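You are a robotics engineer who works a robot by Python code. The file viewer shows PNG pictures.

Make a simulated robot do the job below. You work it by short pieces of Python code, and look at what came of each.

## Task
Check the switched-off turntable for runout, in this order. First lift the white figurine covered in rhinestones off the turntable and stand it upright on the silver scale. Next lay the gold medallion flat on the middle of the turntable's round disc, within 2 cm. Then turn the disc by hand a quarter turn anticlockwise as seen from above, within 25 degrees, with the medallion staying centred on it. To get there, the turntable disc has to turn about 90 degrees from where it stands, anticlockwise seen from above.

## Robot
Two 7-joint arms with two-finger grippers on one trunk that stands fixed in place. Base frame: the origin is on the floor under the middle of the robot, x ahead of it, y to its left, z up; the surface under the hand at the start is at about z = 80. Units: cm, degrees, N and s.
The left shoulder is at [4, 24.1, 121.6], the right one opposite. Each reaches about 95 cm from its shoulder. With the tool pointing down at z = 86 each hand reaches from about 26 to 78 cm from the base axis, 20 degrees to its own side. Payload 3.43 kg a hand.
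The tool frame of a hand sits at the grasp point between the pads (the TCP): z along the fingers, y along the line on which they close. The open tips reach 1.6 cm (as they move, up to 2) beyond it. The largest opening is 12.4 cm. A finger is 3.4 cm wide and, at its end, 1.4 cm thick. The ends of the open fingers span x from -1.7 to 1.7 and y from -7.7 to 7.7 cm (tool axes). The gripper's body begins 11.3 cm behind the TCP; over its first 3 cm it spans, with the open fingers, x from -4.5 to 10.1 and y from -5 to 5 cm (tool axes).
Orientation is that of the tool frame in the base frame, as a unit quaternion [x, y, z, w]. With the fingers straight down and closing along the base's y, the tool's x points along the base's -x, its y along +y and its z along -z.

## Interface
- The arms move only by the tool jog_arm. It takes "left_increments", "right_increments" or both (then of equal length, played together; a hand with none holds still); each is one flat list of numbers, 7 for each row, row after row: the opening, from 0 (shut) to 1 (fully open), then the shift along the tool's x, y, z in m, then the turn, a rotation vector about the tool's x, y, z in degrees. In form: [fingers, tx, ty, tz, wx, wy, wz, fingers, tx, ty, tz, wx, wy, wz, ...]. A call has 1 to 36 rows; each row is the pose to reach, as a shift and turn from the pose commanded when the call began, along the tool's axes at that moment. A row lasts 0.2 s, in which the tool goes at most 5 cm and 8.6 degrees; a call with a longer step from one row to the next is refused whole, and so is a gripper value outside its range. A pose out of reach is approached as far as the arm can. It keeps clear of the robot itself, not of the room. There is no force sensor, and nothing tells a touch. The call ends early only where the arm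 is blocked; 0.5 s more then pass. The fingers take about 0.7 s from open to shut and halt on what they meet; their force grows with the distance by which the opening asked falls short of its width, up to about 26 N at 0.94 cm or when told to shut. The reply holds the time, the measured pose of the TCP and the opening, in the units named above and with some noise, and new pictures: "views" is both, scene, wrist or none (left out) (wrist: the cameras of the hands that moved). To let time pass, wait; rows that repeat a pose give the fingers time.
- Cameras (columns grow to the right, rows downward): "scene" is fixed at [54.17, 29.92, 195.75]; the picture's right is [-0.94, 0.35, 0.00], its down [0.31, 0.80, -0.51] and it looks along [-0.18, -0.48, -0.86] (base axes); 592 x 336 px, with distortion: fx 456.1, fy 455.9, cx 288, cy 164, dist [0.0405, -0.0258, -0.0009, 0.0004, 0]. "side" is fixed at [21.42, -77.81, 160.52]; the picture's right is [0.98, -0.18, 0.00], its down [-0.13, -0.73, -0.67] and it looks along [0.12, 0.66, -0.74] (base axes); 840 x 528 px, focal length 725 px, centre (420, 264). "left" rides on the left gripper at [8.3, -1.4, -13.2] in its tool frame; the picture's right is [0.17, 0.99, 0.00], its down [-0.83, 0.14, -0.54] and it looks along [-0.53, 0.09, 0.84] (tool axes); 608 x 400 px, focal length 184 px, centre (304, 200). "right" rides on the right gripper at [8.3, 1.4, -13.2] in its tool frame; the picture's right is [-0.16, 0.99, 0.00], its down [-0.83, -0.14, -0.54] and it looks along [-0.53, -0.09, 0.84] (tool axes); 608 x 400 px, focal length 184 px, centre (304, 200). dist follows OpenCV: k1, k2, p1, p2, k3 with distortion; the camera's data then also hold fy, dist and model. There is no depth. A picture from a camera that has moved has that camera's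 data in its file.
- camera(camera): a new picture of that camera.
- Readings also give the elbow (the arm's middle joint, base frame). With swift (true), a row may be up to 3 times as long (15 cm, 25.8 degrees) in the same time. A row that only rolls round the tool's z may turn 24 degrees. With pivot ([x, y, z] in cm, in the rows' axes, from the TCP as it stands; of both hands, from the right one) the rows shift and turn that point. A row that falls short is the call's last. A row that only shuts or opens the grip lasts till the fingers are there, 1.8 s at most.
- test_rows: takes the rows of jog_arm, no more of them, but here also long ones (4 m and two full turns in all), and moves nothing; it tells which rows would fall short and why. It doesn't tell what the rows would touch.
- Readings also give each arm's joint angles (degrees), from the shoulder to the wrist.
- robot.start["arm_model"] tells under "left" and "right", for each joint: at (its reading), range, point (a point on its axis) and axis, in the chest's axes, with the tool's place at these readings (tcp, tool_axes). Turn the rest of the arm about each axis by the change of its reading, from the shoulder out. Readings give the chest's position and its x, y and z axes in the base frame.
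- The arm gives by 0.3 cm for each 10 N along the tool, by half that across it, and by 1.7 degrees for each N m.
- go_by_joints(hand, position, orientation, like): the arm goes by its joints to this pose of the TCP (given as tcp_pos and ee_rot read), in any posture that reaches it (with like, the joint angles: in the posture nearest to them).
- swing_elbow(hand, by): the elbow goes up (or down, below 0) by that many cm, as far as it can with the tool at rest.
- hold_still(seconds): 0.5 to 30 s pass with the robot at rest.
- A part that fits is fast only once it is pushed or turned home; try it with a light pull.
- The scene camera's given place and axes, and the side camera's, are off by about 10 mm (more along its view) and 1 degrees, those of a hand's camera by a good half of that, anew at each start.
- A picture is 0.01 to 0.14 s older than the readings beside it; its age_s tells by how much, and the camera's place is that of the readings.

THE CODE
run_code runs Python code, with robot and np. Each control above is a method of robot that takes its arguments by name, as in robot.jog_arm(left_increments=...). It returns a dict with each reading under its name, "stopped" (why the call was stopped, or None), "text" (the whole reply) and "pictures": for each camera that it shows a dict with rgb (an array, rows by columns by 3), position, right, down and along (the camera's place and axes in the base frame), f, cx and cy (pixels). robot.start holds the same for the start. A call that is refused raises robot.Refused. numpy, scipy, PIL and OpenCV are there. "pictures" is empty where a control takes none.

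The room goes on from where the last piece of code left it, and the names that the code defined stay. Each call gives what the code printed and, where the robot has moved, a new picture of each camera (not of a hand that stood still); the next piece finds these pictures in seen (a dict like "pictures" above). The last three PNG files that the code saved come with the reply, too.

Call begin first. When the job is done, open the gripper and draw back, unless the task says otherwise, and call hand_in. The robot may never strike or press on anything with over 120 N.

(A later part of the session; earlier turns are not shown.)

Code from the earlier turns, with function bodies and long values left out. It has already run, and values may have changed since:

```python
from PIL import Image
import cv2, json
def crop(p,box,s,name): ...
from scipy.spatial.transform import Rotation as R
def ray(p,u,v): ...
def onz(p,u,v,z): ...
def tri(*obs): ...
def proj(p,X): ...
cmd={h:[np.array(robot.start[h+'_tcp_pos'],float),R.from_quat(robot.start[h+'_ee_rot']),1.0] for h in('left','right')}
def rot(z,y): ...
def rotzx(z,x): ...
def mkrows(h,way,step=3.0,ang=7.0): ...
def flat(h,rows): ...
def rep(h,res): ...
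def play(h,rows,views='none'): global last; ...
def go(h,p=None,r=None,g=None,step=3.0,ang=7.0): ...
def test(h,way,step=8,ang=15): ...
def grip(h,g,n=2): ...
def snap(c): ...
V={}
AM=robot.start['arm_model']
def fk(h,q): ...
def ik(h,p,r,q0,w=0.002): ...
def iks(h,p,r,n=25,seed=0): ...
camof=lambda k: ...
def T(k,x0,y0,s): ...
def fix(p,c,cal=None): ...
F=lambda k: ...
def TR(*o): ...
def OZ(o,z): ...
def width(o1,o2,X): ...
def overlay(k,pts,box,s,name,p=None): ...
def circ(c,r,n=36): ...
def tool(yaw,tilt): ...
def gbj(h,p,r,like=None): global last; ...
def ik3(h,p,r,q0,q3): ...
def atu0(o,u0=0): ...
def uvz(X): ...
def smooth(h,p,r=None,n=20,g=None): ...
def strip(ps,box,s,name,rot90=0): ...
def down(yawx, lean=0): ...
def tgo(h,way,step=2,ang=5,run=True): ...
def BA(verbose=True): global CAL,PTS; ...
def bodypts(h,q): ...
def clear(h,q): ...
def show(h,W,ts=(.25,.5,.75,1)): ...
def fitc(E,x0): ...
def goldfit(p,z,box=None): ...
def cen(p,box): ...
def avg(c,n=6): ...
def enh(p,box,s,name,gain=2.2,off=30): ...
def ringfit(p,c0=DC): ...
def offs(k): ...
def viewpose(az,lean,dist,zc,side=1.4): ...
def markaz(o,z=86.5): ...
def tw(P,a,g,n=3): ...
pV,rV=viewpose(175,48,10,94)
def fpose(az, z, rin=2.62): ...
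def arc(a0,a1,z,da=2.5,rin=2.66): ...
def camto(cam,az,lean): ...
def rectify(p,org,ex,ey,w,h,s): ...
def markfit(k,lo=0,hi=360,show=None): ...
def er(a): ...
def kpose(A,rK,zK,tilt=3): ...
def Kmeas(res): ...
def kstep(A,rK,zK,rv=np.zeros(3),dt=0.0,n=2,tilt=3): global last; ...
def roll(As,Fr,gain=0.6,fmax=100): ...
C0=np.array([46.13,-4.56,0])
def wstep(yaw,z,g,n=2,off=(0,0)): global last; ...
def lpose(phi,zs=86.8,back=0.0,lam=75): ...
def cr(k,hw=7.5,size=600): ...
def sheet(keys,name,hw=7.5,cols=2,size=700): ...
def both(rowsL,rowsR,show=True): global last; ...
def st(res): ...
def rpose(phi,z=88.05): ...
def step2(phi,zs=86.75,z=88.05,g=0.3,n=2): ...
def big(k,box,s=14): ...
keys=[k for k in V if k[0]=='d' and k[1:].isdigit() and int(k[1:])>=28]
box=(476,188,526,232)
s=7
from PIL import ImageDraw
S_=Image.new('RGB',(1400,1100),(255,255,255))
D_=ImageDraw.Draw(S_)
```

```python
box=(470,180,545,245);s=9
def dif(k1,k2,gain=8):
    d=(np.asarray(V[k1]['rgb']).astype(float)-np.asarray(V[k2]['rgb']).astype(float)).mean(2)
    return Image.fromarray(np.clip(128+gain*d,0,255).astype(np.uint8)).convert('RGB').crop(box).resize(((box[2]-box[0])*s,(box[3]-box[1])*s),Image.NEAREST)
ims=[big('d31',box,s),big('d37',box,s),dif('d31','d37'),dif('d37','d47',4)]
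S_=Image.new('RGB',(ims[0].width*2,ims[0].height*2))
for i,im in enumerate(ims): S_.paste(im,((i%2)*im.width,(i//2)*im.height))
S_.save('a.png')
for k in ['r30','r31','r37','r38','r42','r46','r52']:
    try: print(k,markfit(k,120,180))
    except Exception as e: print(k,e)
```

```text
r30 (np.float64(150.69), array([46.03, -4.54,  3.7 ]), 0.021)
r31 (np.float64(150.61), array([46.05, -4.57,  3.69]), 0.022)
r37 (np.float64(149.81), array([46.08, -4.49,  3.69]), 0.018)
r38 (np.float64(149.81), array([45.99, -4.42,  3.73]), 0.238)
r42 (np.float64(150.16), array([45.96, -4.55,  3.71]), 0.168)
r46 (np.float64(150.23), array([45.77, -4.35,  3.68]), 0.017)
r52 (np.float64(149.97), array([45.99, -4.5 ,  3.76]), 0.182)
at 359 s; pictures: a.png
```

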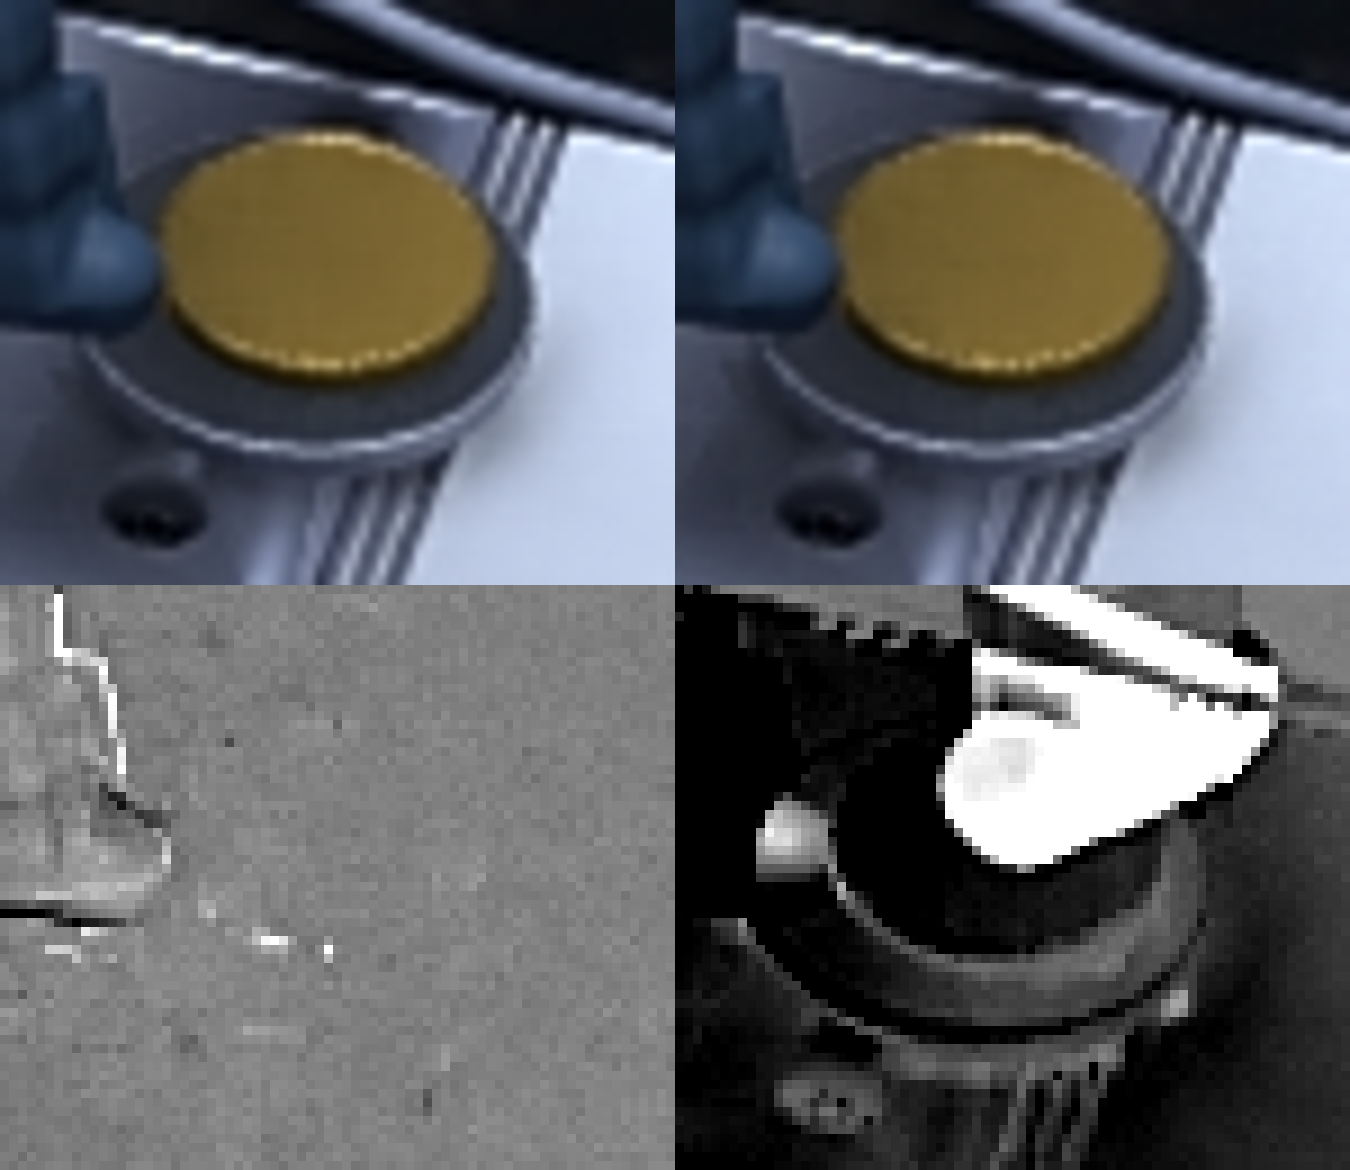

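```python
step2(108,g=0.55,n=3)
step2(107.3,g=0.55,n=2)
V['d59']=avg('side',4)
for dz in (0.1,0.2,0.3):
    print('dz',dz,end=' ');step2(107.3,zs=86.75+dz,z=88.05+dz,g=0.55,n=2)
V['d60']=avg('side',4)
step2(107.3,g=0.55,n=2)
box=(470,180,545,245);s=9
ims=[big('d59',box,s),big('d60',box,s),dif('d59','d60',4),dif('d57','d59',4)]
S_=Image.new('RGB',(ims[0].width*2,ims[0].height*2))
for i,im in enumerate(ims): S_.paste(im,((i%2)*im.width,(i//2)*im.height))
S_.save('a.png')
```

```text
phi 108.0 t 360.2 | l e [ 0.19 -0.59  0.06] w [-0.8 -0.1  0.5] o 7.54 | r e [ 0.2   0.12 -0.01] w [ 0.5 -0.2 -0.8] o 7.69
phi 107.3 t 361.0 | l e [ 0.16 -0.56  0.06] w [-0.8  0.   0.8] o 7.54 | r e [ 0.2   0.12 -0.01] w [ 0.5 -0.2 -0.1] o 7.69
dz 0.1 phi 107.3 t 362.3 | l e [ 0.16 -0.55 -0.04] w [-0.6  0.   0.5] o 7.54 | r e [ 0.2   0.12 -0.11] w [ 0.5 -0.2 -0.1] o 7.69
dz 0.2 phi 107.3 t 362.8 | l e [ 0.05 -0.64 -0.15] w [-0.5  0.1  0.2] o 7.54 | r e [ 0.2   0.12 -0.21] w [ 0.5 -0.2 -0.1] o 7.69
dz 0.3 phi 107.3 t 363.4 | l e [ 0.05 -0.62 -0.25] w [-0.5  0.   0.4] o 7.54 | r e [ 0.2   0.12 -0.31] w [ 0.5 -0.2 -0.1] o 7.69
phi 107.3 t 364.4 | l e [ 0.05 -0.47  0.14] w [-0.5 -0.   0.2] o 7.61 | r e [ 0.2   0.12 -0.01] w [ 0.5 -0.2 -0.1] o 7.69
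at 364 s; pictures: scene, side, a.png
```

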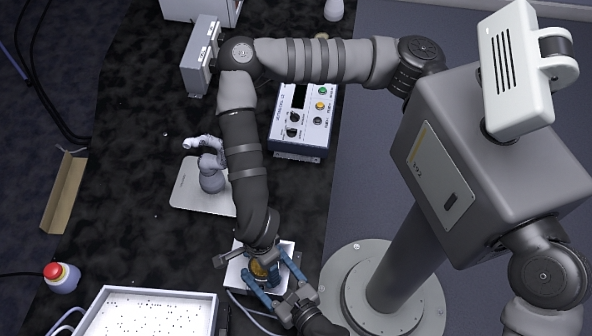

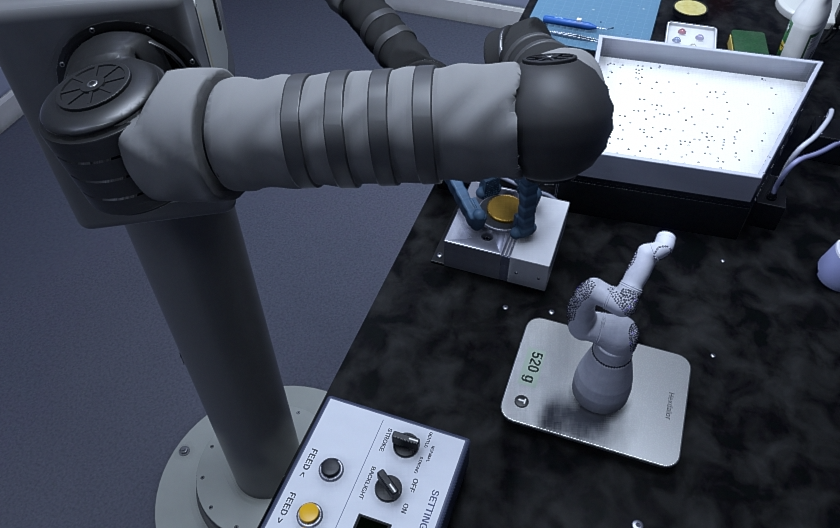

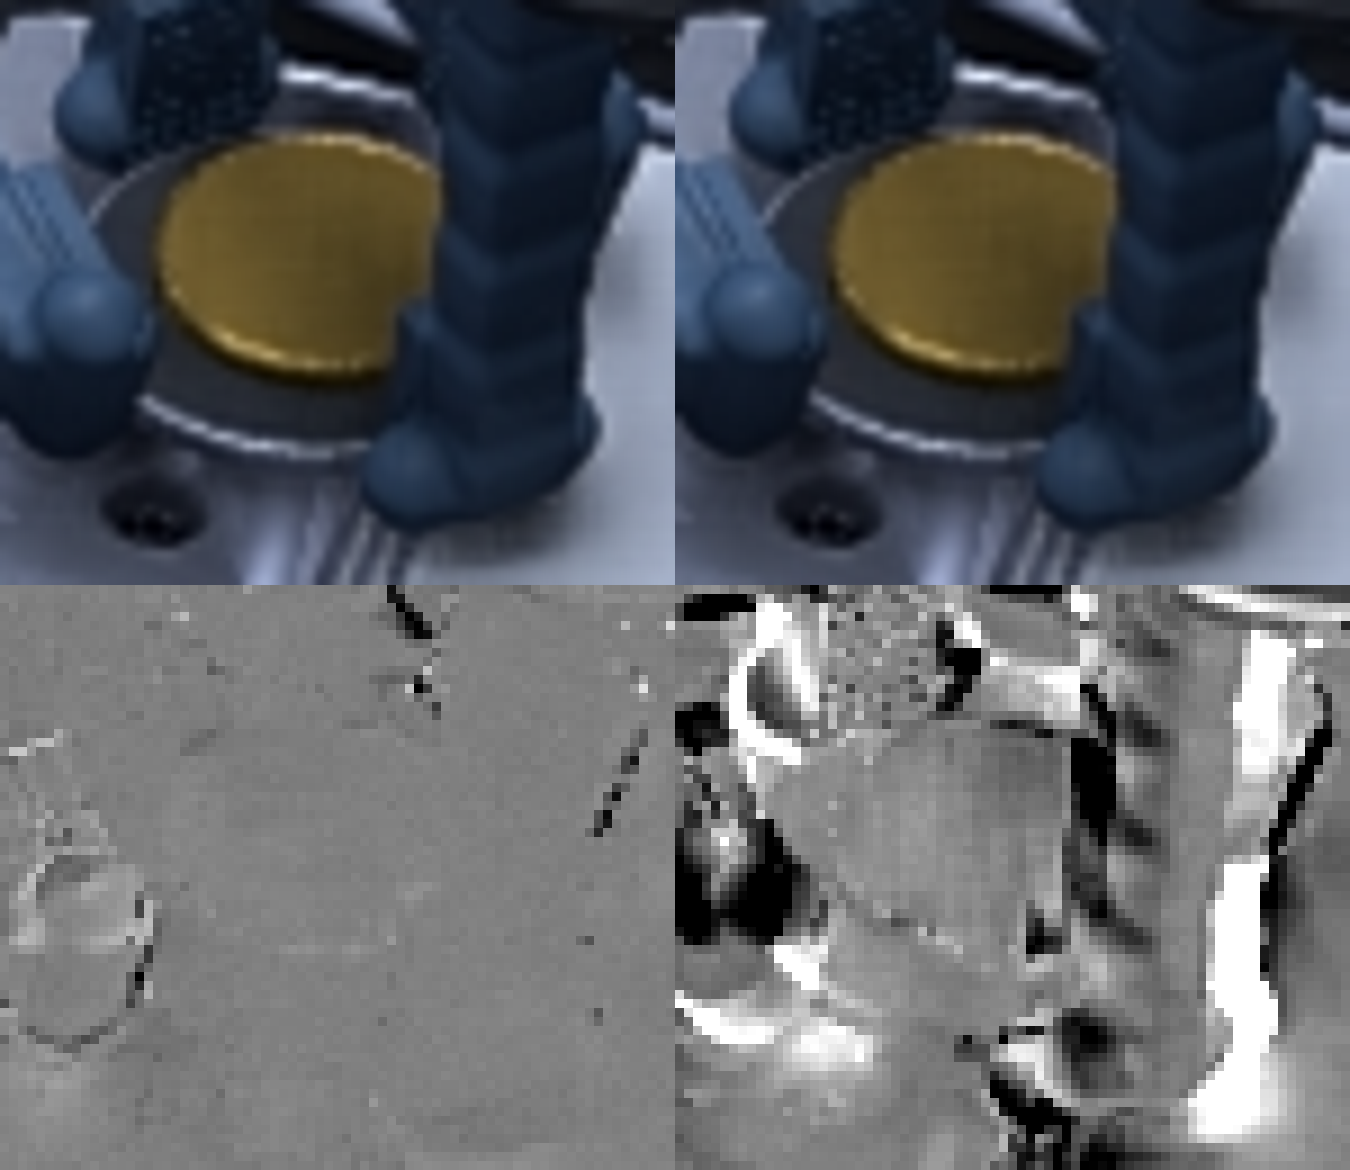

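```python
for phi in (106,105,104,103,102,101):
    step2(phi,g=0.55)
V['d61']=avg('side',4)
step2(103,g=0.55)
pl,rl=lpose(103,86.75);pr,rr=rpose(103)
both([(pl,rl,0.75)]*3,[(pr,rr,0.74)]*3)
V['d62']=avg('side',4)
ims=[big('d61',box,s),big('d62',box,s),dif('d59','d61',4),dif('d57','d62',4)]
S_=Image.new('RGB',(ims[0].width*2,ims[0].height*2))
for i,im in enumerate(ims): S_.paste(im,((i%2)*im.width,(i//2)*im.height))
S_.save('a.png')
```

```text
phi 106.0 t 365.0 | l e [ 0.03 -0.46  0.14] w [-0.6 -0.1  1.1] o 7.61 | r e [ 0.2   0.12 -0.01] w [ 0.4 -0.2  1.2] o 7.69
phi 105.0 t 365.8 | l e [ 0.03 -0.47  0.14] w [-0.6  0.1  1.3] o 7.61 | r e [0.16 0.16 0.  ] w [ 0.4 -0.1  1.9] o 7.69
phi 104.0 t 366.3 | l e [ 0.01 -0.48  0.14] w [-0.9 -0.   1.6] o 7.61 | r e [0.11 0.14 0.01] w [ 0.5 -0.2  2.1] o 7.62
phi 103.0 t 367.2 | l e [ 0.16 -0.41  0.03] w [-0.6  0.2  0.7] o 7.61 | r e [ 0.09  0.05 -0.06] w [ 0.1 -0.2  2.4] o 7.62
phi 102.0 t 367.8 | l e [ 0.14 -0.38  0.03] w [-0.4  0.2  1. ] o 7.61 | r e [ 0.04  0.02 -0.06] w [ 0.4 -0.1  2.4] o 7.62
phi 101.0 t 368.5 | l e [ 0.   -0.33  0.1 ] w [-0.5  0.1  1.1] o 7.63 | r e [ 0.1   0.09 -0.02] w [0.1 0.  2.6] o 7.69
phi 103.0 t 369.7 | l e [ 0.04 -0.3   0.1 ] w [-0.1  0.2 -1.3] o 7.63 | r e [ 0.09  0.1  -0.02] w [0.1 0.1 0.6] o 7.69
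t 370.9 | l e [-0.08 -0.01  0.02] w [-0.1  0.1 -0. ] o 9.27 | r e [ 0.08 -0.03  0.  ] w [ 0.2  0.1 -0.3] o 9.14
at 371 s; pictures: scene, right, left, side, a.png
```

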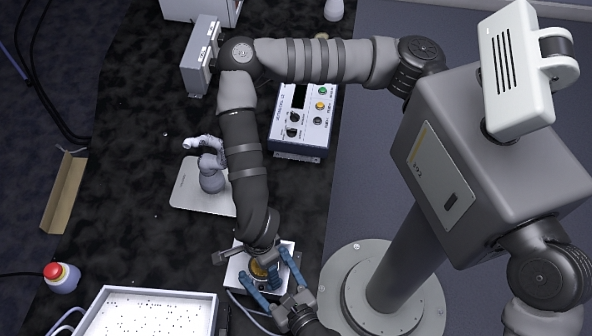

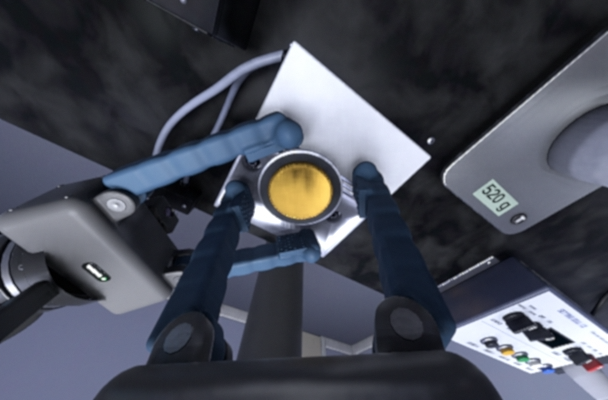

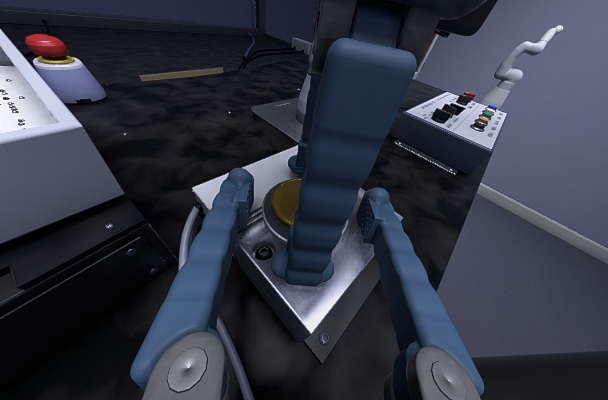

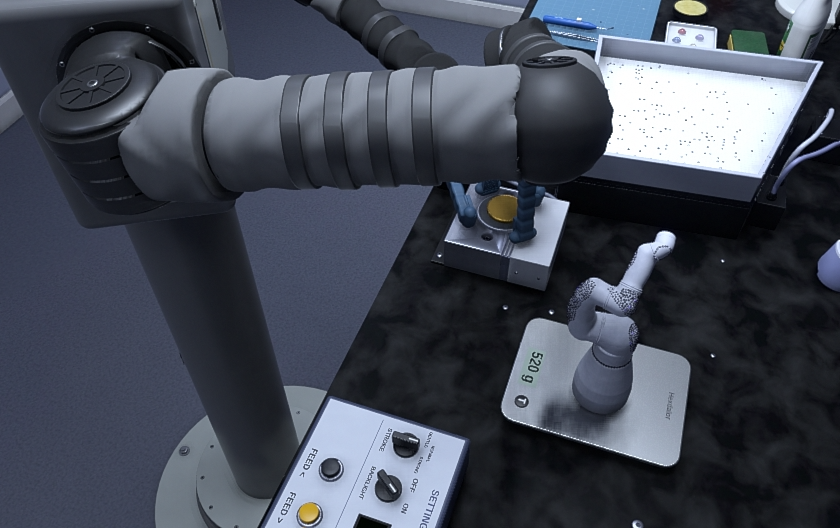

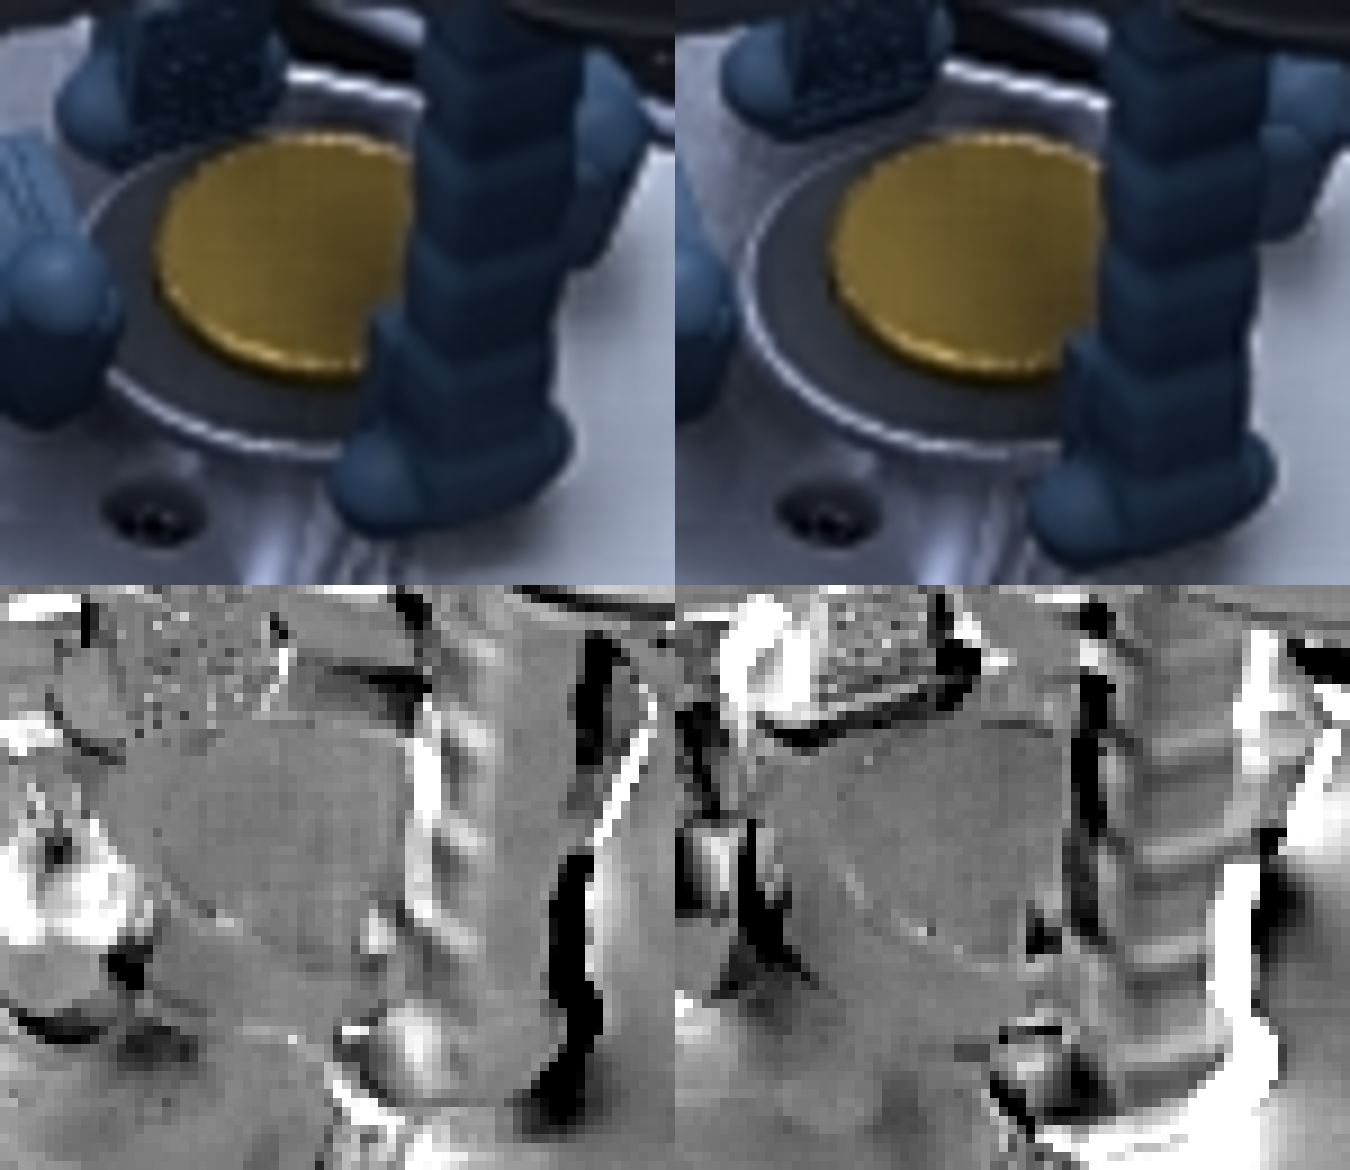

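```python
p1,r1=lpose(103,87.6,0);p2,r2=lpose(103,92,13)
tgo('left',[(p1,r1,0.75),(p2,r2,0.75)])
tgo('right',[(C0+[0,0,96],down(13,0),0.74)])
print(pV,rV.as_matrix())
```

```text
left t 373.5 pos [43.09, 9.01, 93.25] err [ 0.13 -0.02 -0.01] rerr [0.08 0.2  0.06] open 9.27 J [28.6, 62.7, -55.5, 118.9, -58.9, 31.9, -85.1] elb [14.72, 55.52, 105.82] stopped None
right t 374.8 pos [46.34, -4.51, 96.02] err [0.21 0.05 0.02] rerr [ 0.21  0.14 -0.14] open 9.14 J [107.7, 22.0, -112.7, 107.1, -102.1, 83.3, 43.0] elb [37.88, -35.31, 131.31] stopped None
[51.37 -6.42 91.34] [[-0.67  0.09  0.74]
 [ 0.06  1.   -0.06]
 [-0.74  0.   -0.67]]
at 375 s; pictures: scene, right, left, side
```

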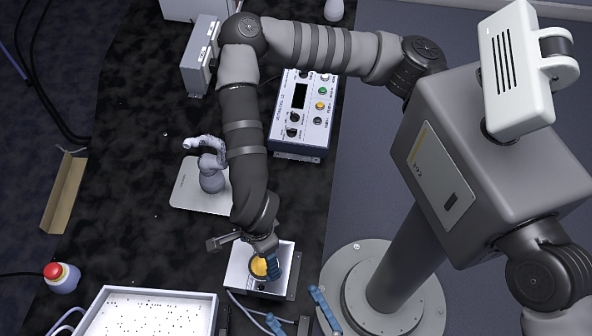

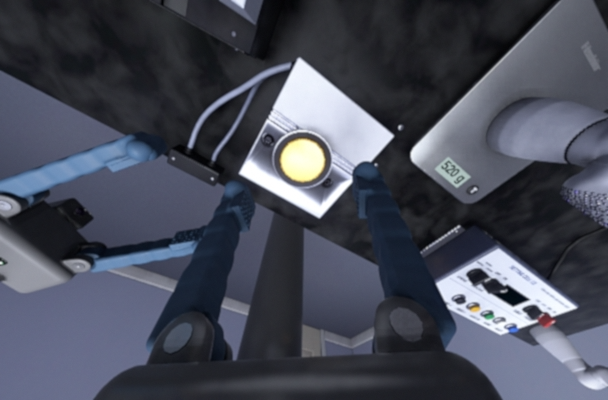

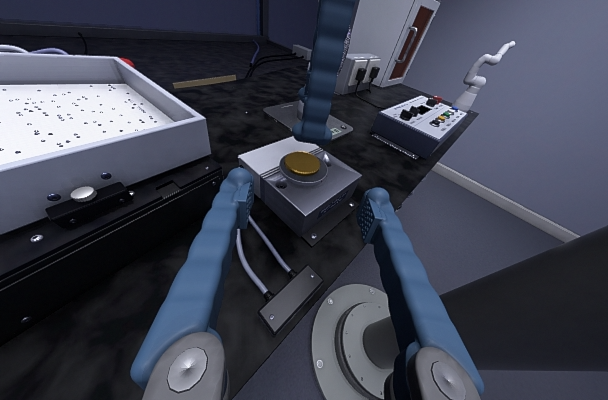

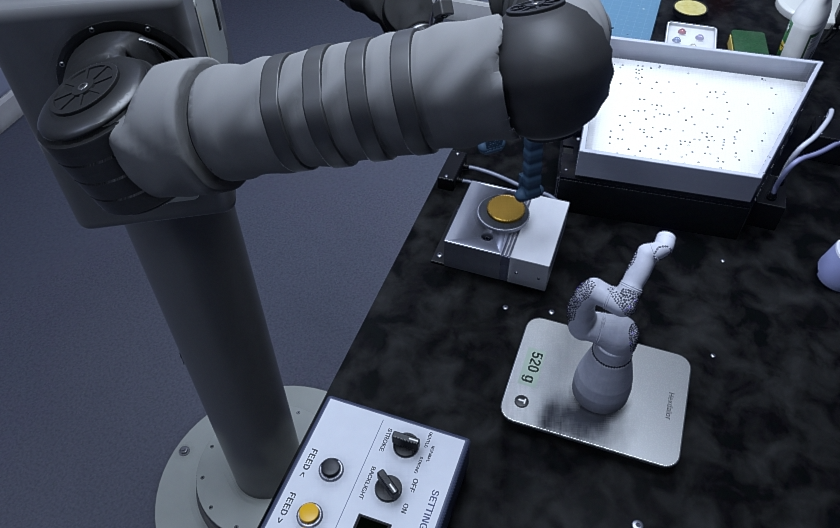

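```python
V['l63']=avg('left',6)
crop(V['l63'],(215,120,395,290),6,'b.png')
tgo('right',[(C0+[0,0,96],down(175,20),0.9),(pV,rV,None)])
V['r64']=avg('right',6);print(markfit('r64',120,230))
sheet(['r64','r52'],'a.png',hw=6)
```

```text
right t 384.8 pos [51.54, -6.43, 91.33] err [ 0.17 -0.01 -0.01] rerr [ 0.13  0.05 -0.09] open 11.18 J [116.7, 0.2, -142.9, 125.3, -162.1, 81.1, -53.6] elb [37.72, -22.22, 135.62] stopped None
(np.float64(149.41), array([45.99, -4.43,  3.76]), 0.243)
at 386 s; pictures: scene, right, side, b.png, a.png
```

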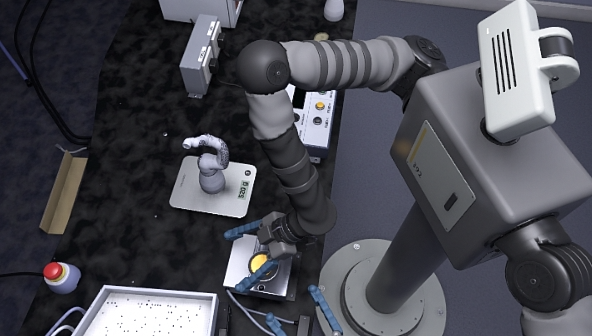

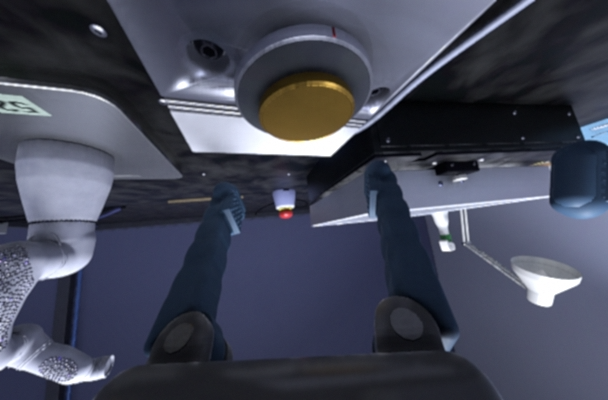

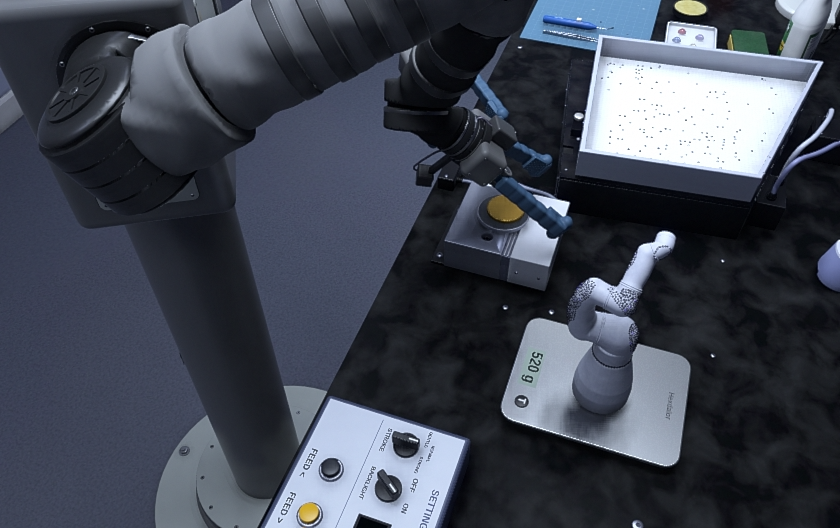

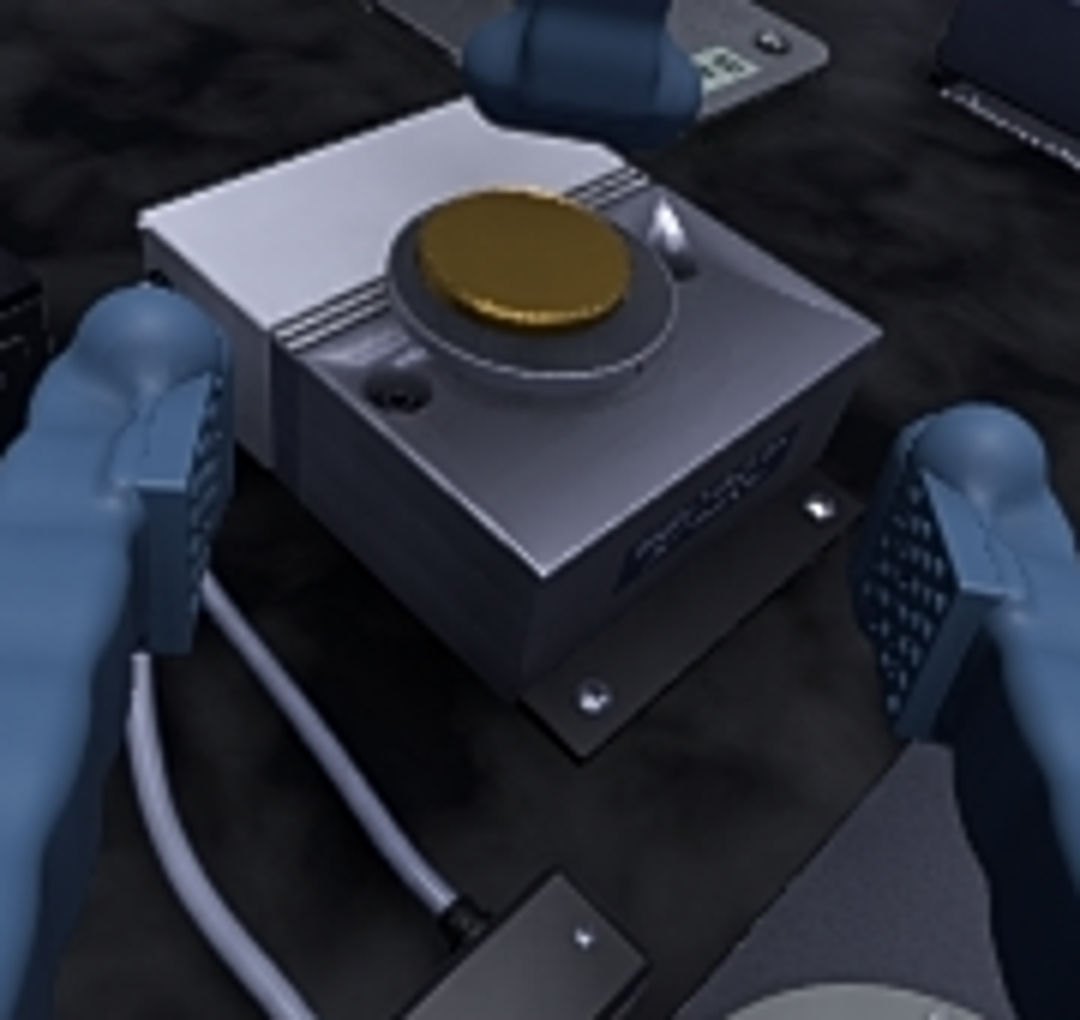

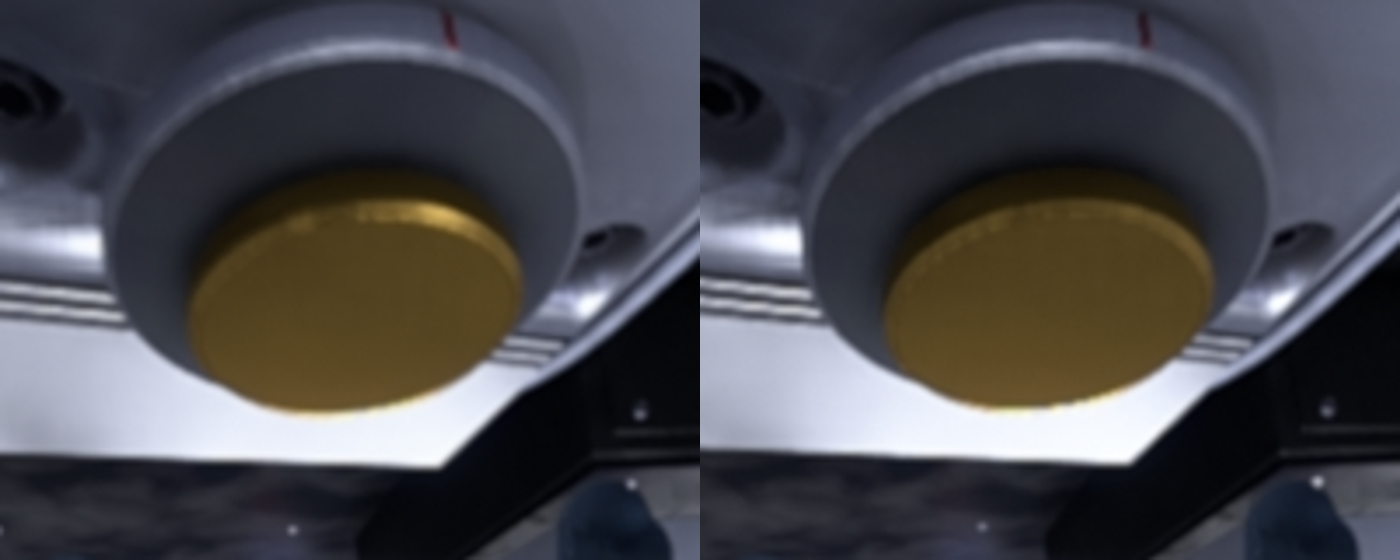

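```python
tgo('right',[(C0+[0,0,96],down(175,20),None),(C0+[-2,-6,112],down(90,0),None)])
def lview(az,lean,dist,zc):
    r=down(az,lean);cam=C0+dist*er(az)+[0,0,zc]
    return cam-r.apply([8.3,-1.4,-13.2]),r
for az in (110,120,130):
    p,r=lview(az,70,10,89.5);q,e=ik('left',p,r,np.array([28.6, 62.7, -55.5, 118.9, -58.9, 31.9, 90.]));print(az,p,q.round(0),e,fk('left',q)[2][[3,5]].round(0))
print(AM['left']['range'])
```

```text
right t 391.1 pos [44.07, -10.54, 112.13] err [-0.06  0.02  0.13] rerr [-0.  0.  0.] open 11.18 J [135.2, 28.4, -120.4, 110.6, -79.9, 87.7, -49.6] elb [28.8, -39.25, 144.03] stopped None
110 [49.24 -9.01 92.78] [  77.   35. -109.  113.  -15.  -14.   95.] 0.002636083436524182 [[ 35.  43. 114.]
 [ 41.  13. 101.]]
120 [49.96 -8.4  92.78] [  68.   36. -100.  117.    3.  -29.   82.] 0.002449657604338173 [[ 33.  43. 109.]
 [ 38.  12. 101.]]
130 [50.57 -7.68 92.78] [ 55.  35. -88. 120.  10. -45.  77.] 0.002435256410626172 [[ 30.  43. 104.]
 [ 36.  10. 101.]]
[[-66.0, 170.0], [-23.0, 147.0], [-147.0, 147.0], [2.0, 144.0], [-164.0, 164.0], [-164.0, 164.0], [-172.0, 172.0]]
at 391 s; pictures: scene, right, side
```

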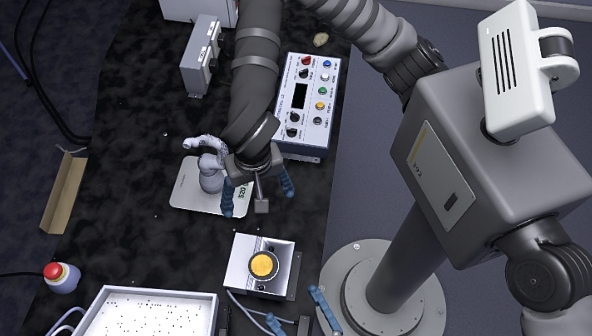

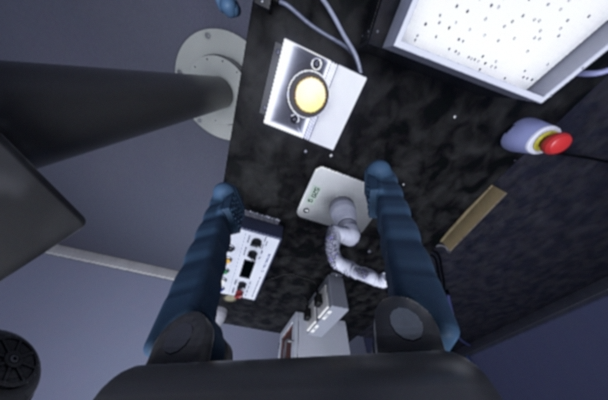

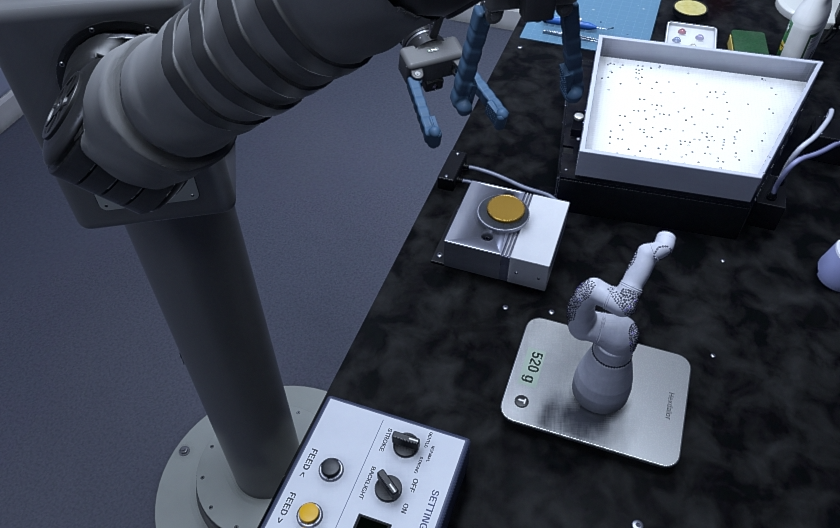

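```python
p0,r0,_=cmd['left']
pA=np.array([43.0,8.0,99.0])
way=[(pA,r0,0.5)]+[(pA,r0*R.from_rotvec([0,0,np.radians(-a)]),0.5) for a in (60,120,180)]
ok=tgo('left',way,step=2,ang=7)
p,r=lview(118,70,14,91.0);print(p)
if ok: tgo('left',[(p,r,0.5)])
V['l65']=avg('left',6);sheet(['l65'],'a.png',hw=7,cols=1,size=1200)
```

```text
NOT RUN 30 left hand would fall short: row 30 (row 30: joint 7 at its end (1 is at the shoulder); short by 0.0 cm and 70.0 degrees; another posture of the arm reaches the last pose)
[47.95 -5.   94.28]
at 392 s; pictures: scene, side, a.png
```

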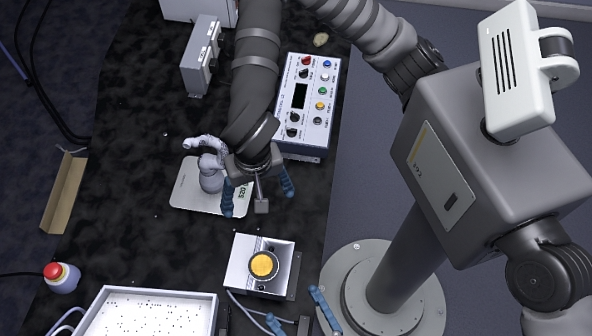

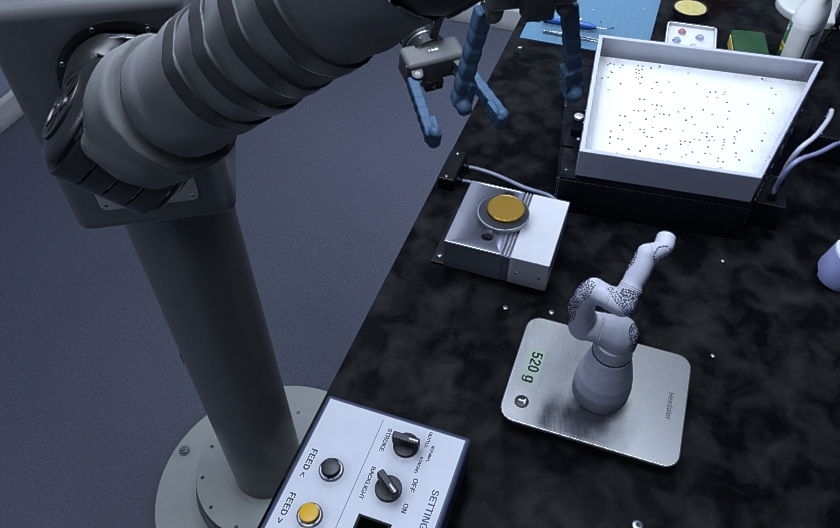

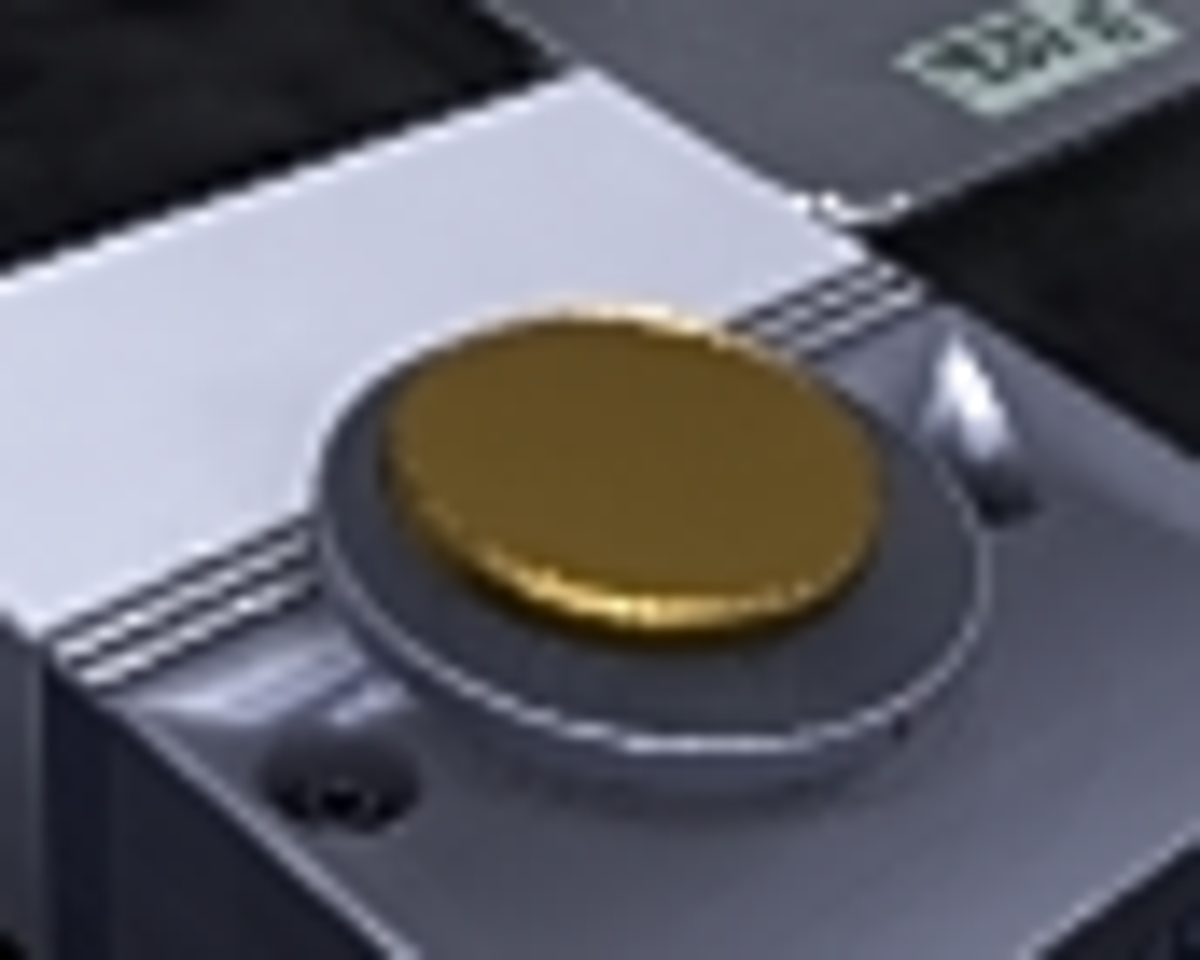

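```python
way=[(pA,r0,0.5)]+[(pA,r0*R.from_rotvec([0,0,np.radians(a)]),0.5) for a in (60,120,180)]
ok=tgo('left',way,step=2,ang=7)
p,r=lview(118,70,14,91.0);print(p)
if ok:
    tgo('left',[(p,r,0.5)])
    V['l65']=avg('left',6);sheet(['l65'],'a.png',hw=7,cols=1,size=1200)
```

```text
NOT RUN 30 left hand would fall short: row 20, 21, 22, 23, 24, 25, 26, 27, 28, 29, 30 (row 20: joint 7 at its end (1 is at the shoulder); short by 0.0 cm and 4.0 degrees; another posture of the arm reaches the last pose)
[47.95 -5.   94.28]
at 392 s; pictures: scene, side
```

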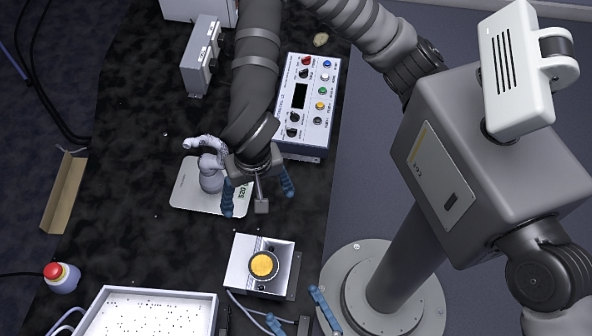

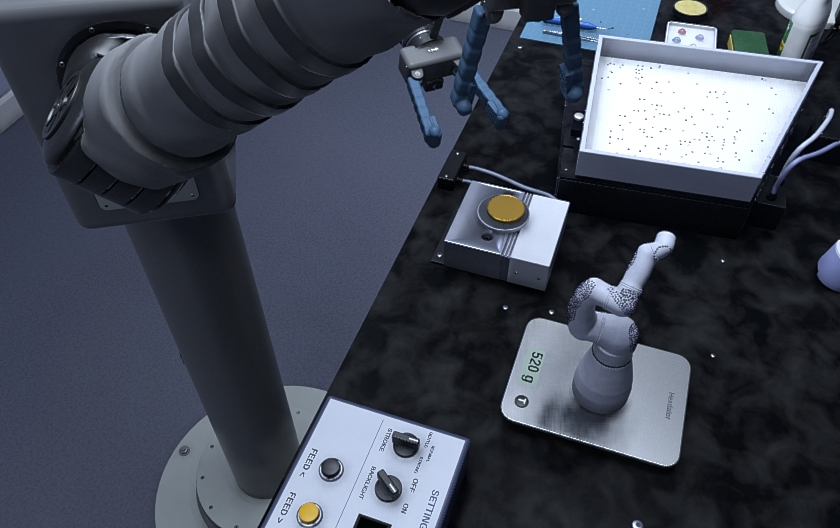

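```python
ok=tgo('left',[(pA,r0,0.5)]+[(pA,r0*R.from_rotvec([0,0,np.radians(-a)]),0.5) for a in (60,120)],step=2,ang=7)
if ok: ok=tgo('left',[(pA,r0*R.from_rotvec([0,0,np.radians(-180)]),0.5)],step=2,ang=7)
p,r=lview(118,70,14,91.0);print(p)
if ok:
    tgo('left',[(p,r,0.5)])
    V['l65']=avg('left',6);sheet(['l65'],'a.png',hw=7,cols=1,size=1200)
```

```text
left t 396.8 pos [42.96, 8.09, 99.01] err [-0.04  0.09  0.01] rerr [-0.01 -0.05 -0.06] open 6.18 J [57.8, 68.3, -82.3, 124.7, -41.1, 22.0, 32.9] elb [18.15, 57.21, 112.98] stopped None
left t 399.2 pos [42.86, 8.04, 99.06] err [-0.14  0.04  0.06] rerr [-0.1   0.23  0.12] open 6.18 J [69.8, 68.4, -96.3, 125.1, -25.0, 18.8, 80.1] elb [18.91, 57.04, 115.32] stopped None
[47.95 -5.   94.28]
left t 401.3 pos [47.96, -4.89, 94.22] err [ 0.01  0.11 -0.06] rerr [-0.2  -0.19 -0.24] open 6.18 J [76.6, 42.3, -109.2, 122.6, -8.4, -26.1, 94.7] elb [31.99, 46.76, 113.85] stopped None
at 402 s; pictures: scene, left, side, a.png
```

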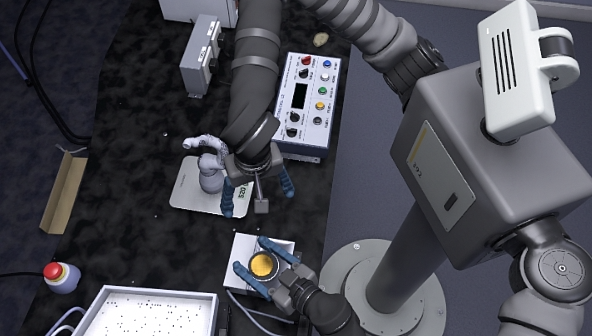

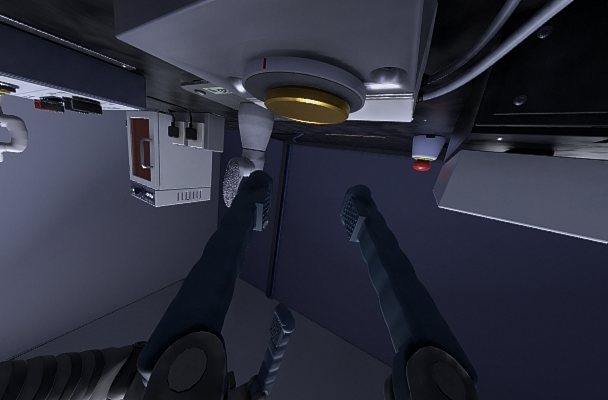

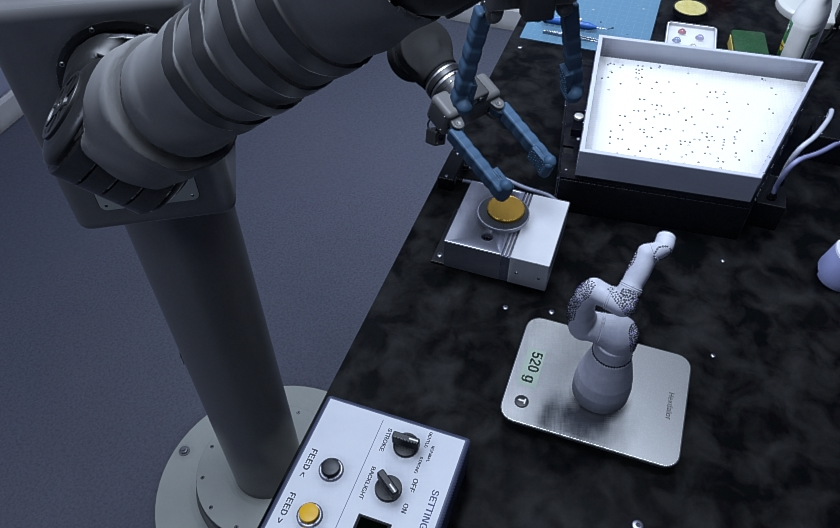

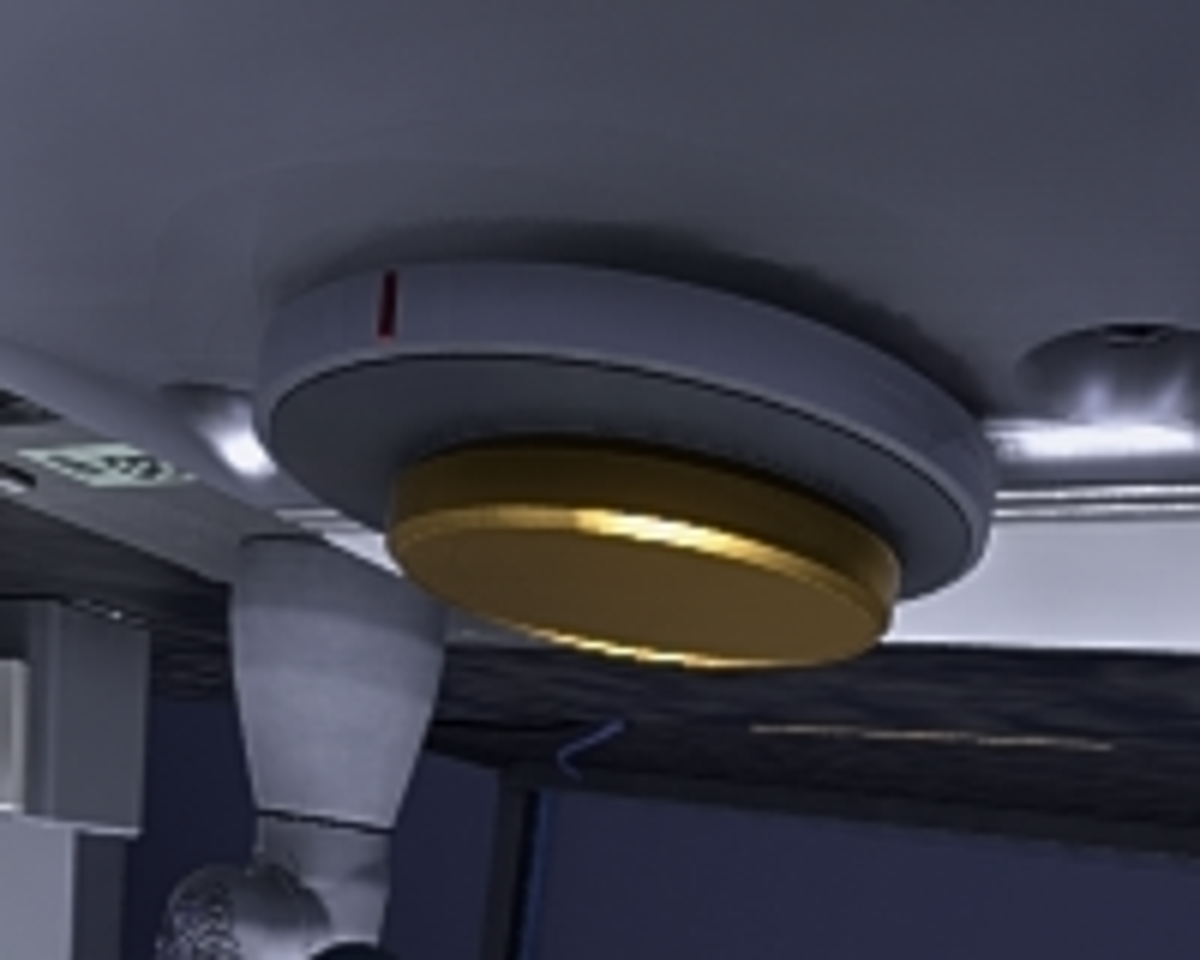

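```python
p,r=lview(118,70,12.5,88.6);print(p)
tgo('left',[(p,r,0.5)],step=1)
V['l66']=avg('left',8)
im=cr('l66',6,1400);a=np.asarray(im).astype(float);Image.fromarray(np.clip(255*(a/255)**0.7*1.3,0,255).astype(np.uint8)).rotate(180).save('a.png')
```

```text
[48.65 -6.32 91.88]
left t 403.4 pos [48.78, -6.24, 91.88] err [ 0.13  0.08 -0.  ] rerr [-0.11 -0.28  0.04] open 6.18 J [72.5, 39.5, -107.4, 118.2, -10.8, -25.3, 94.3] elb [32.51, 45.01, 111.68] stopped None
at 405 s; pictures: scene, left, side, a.png
```

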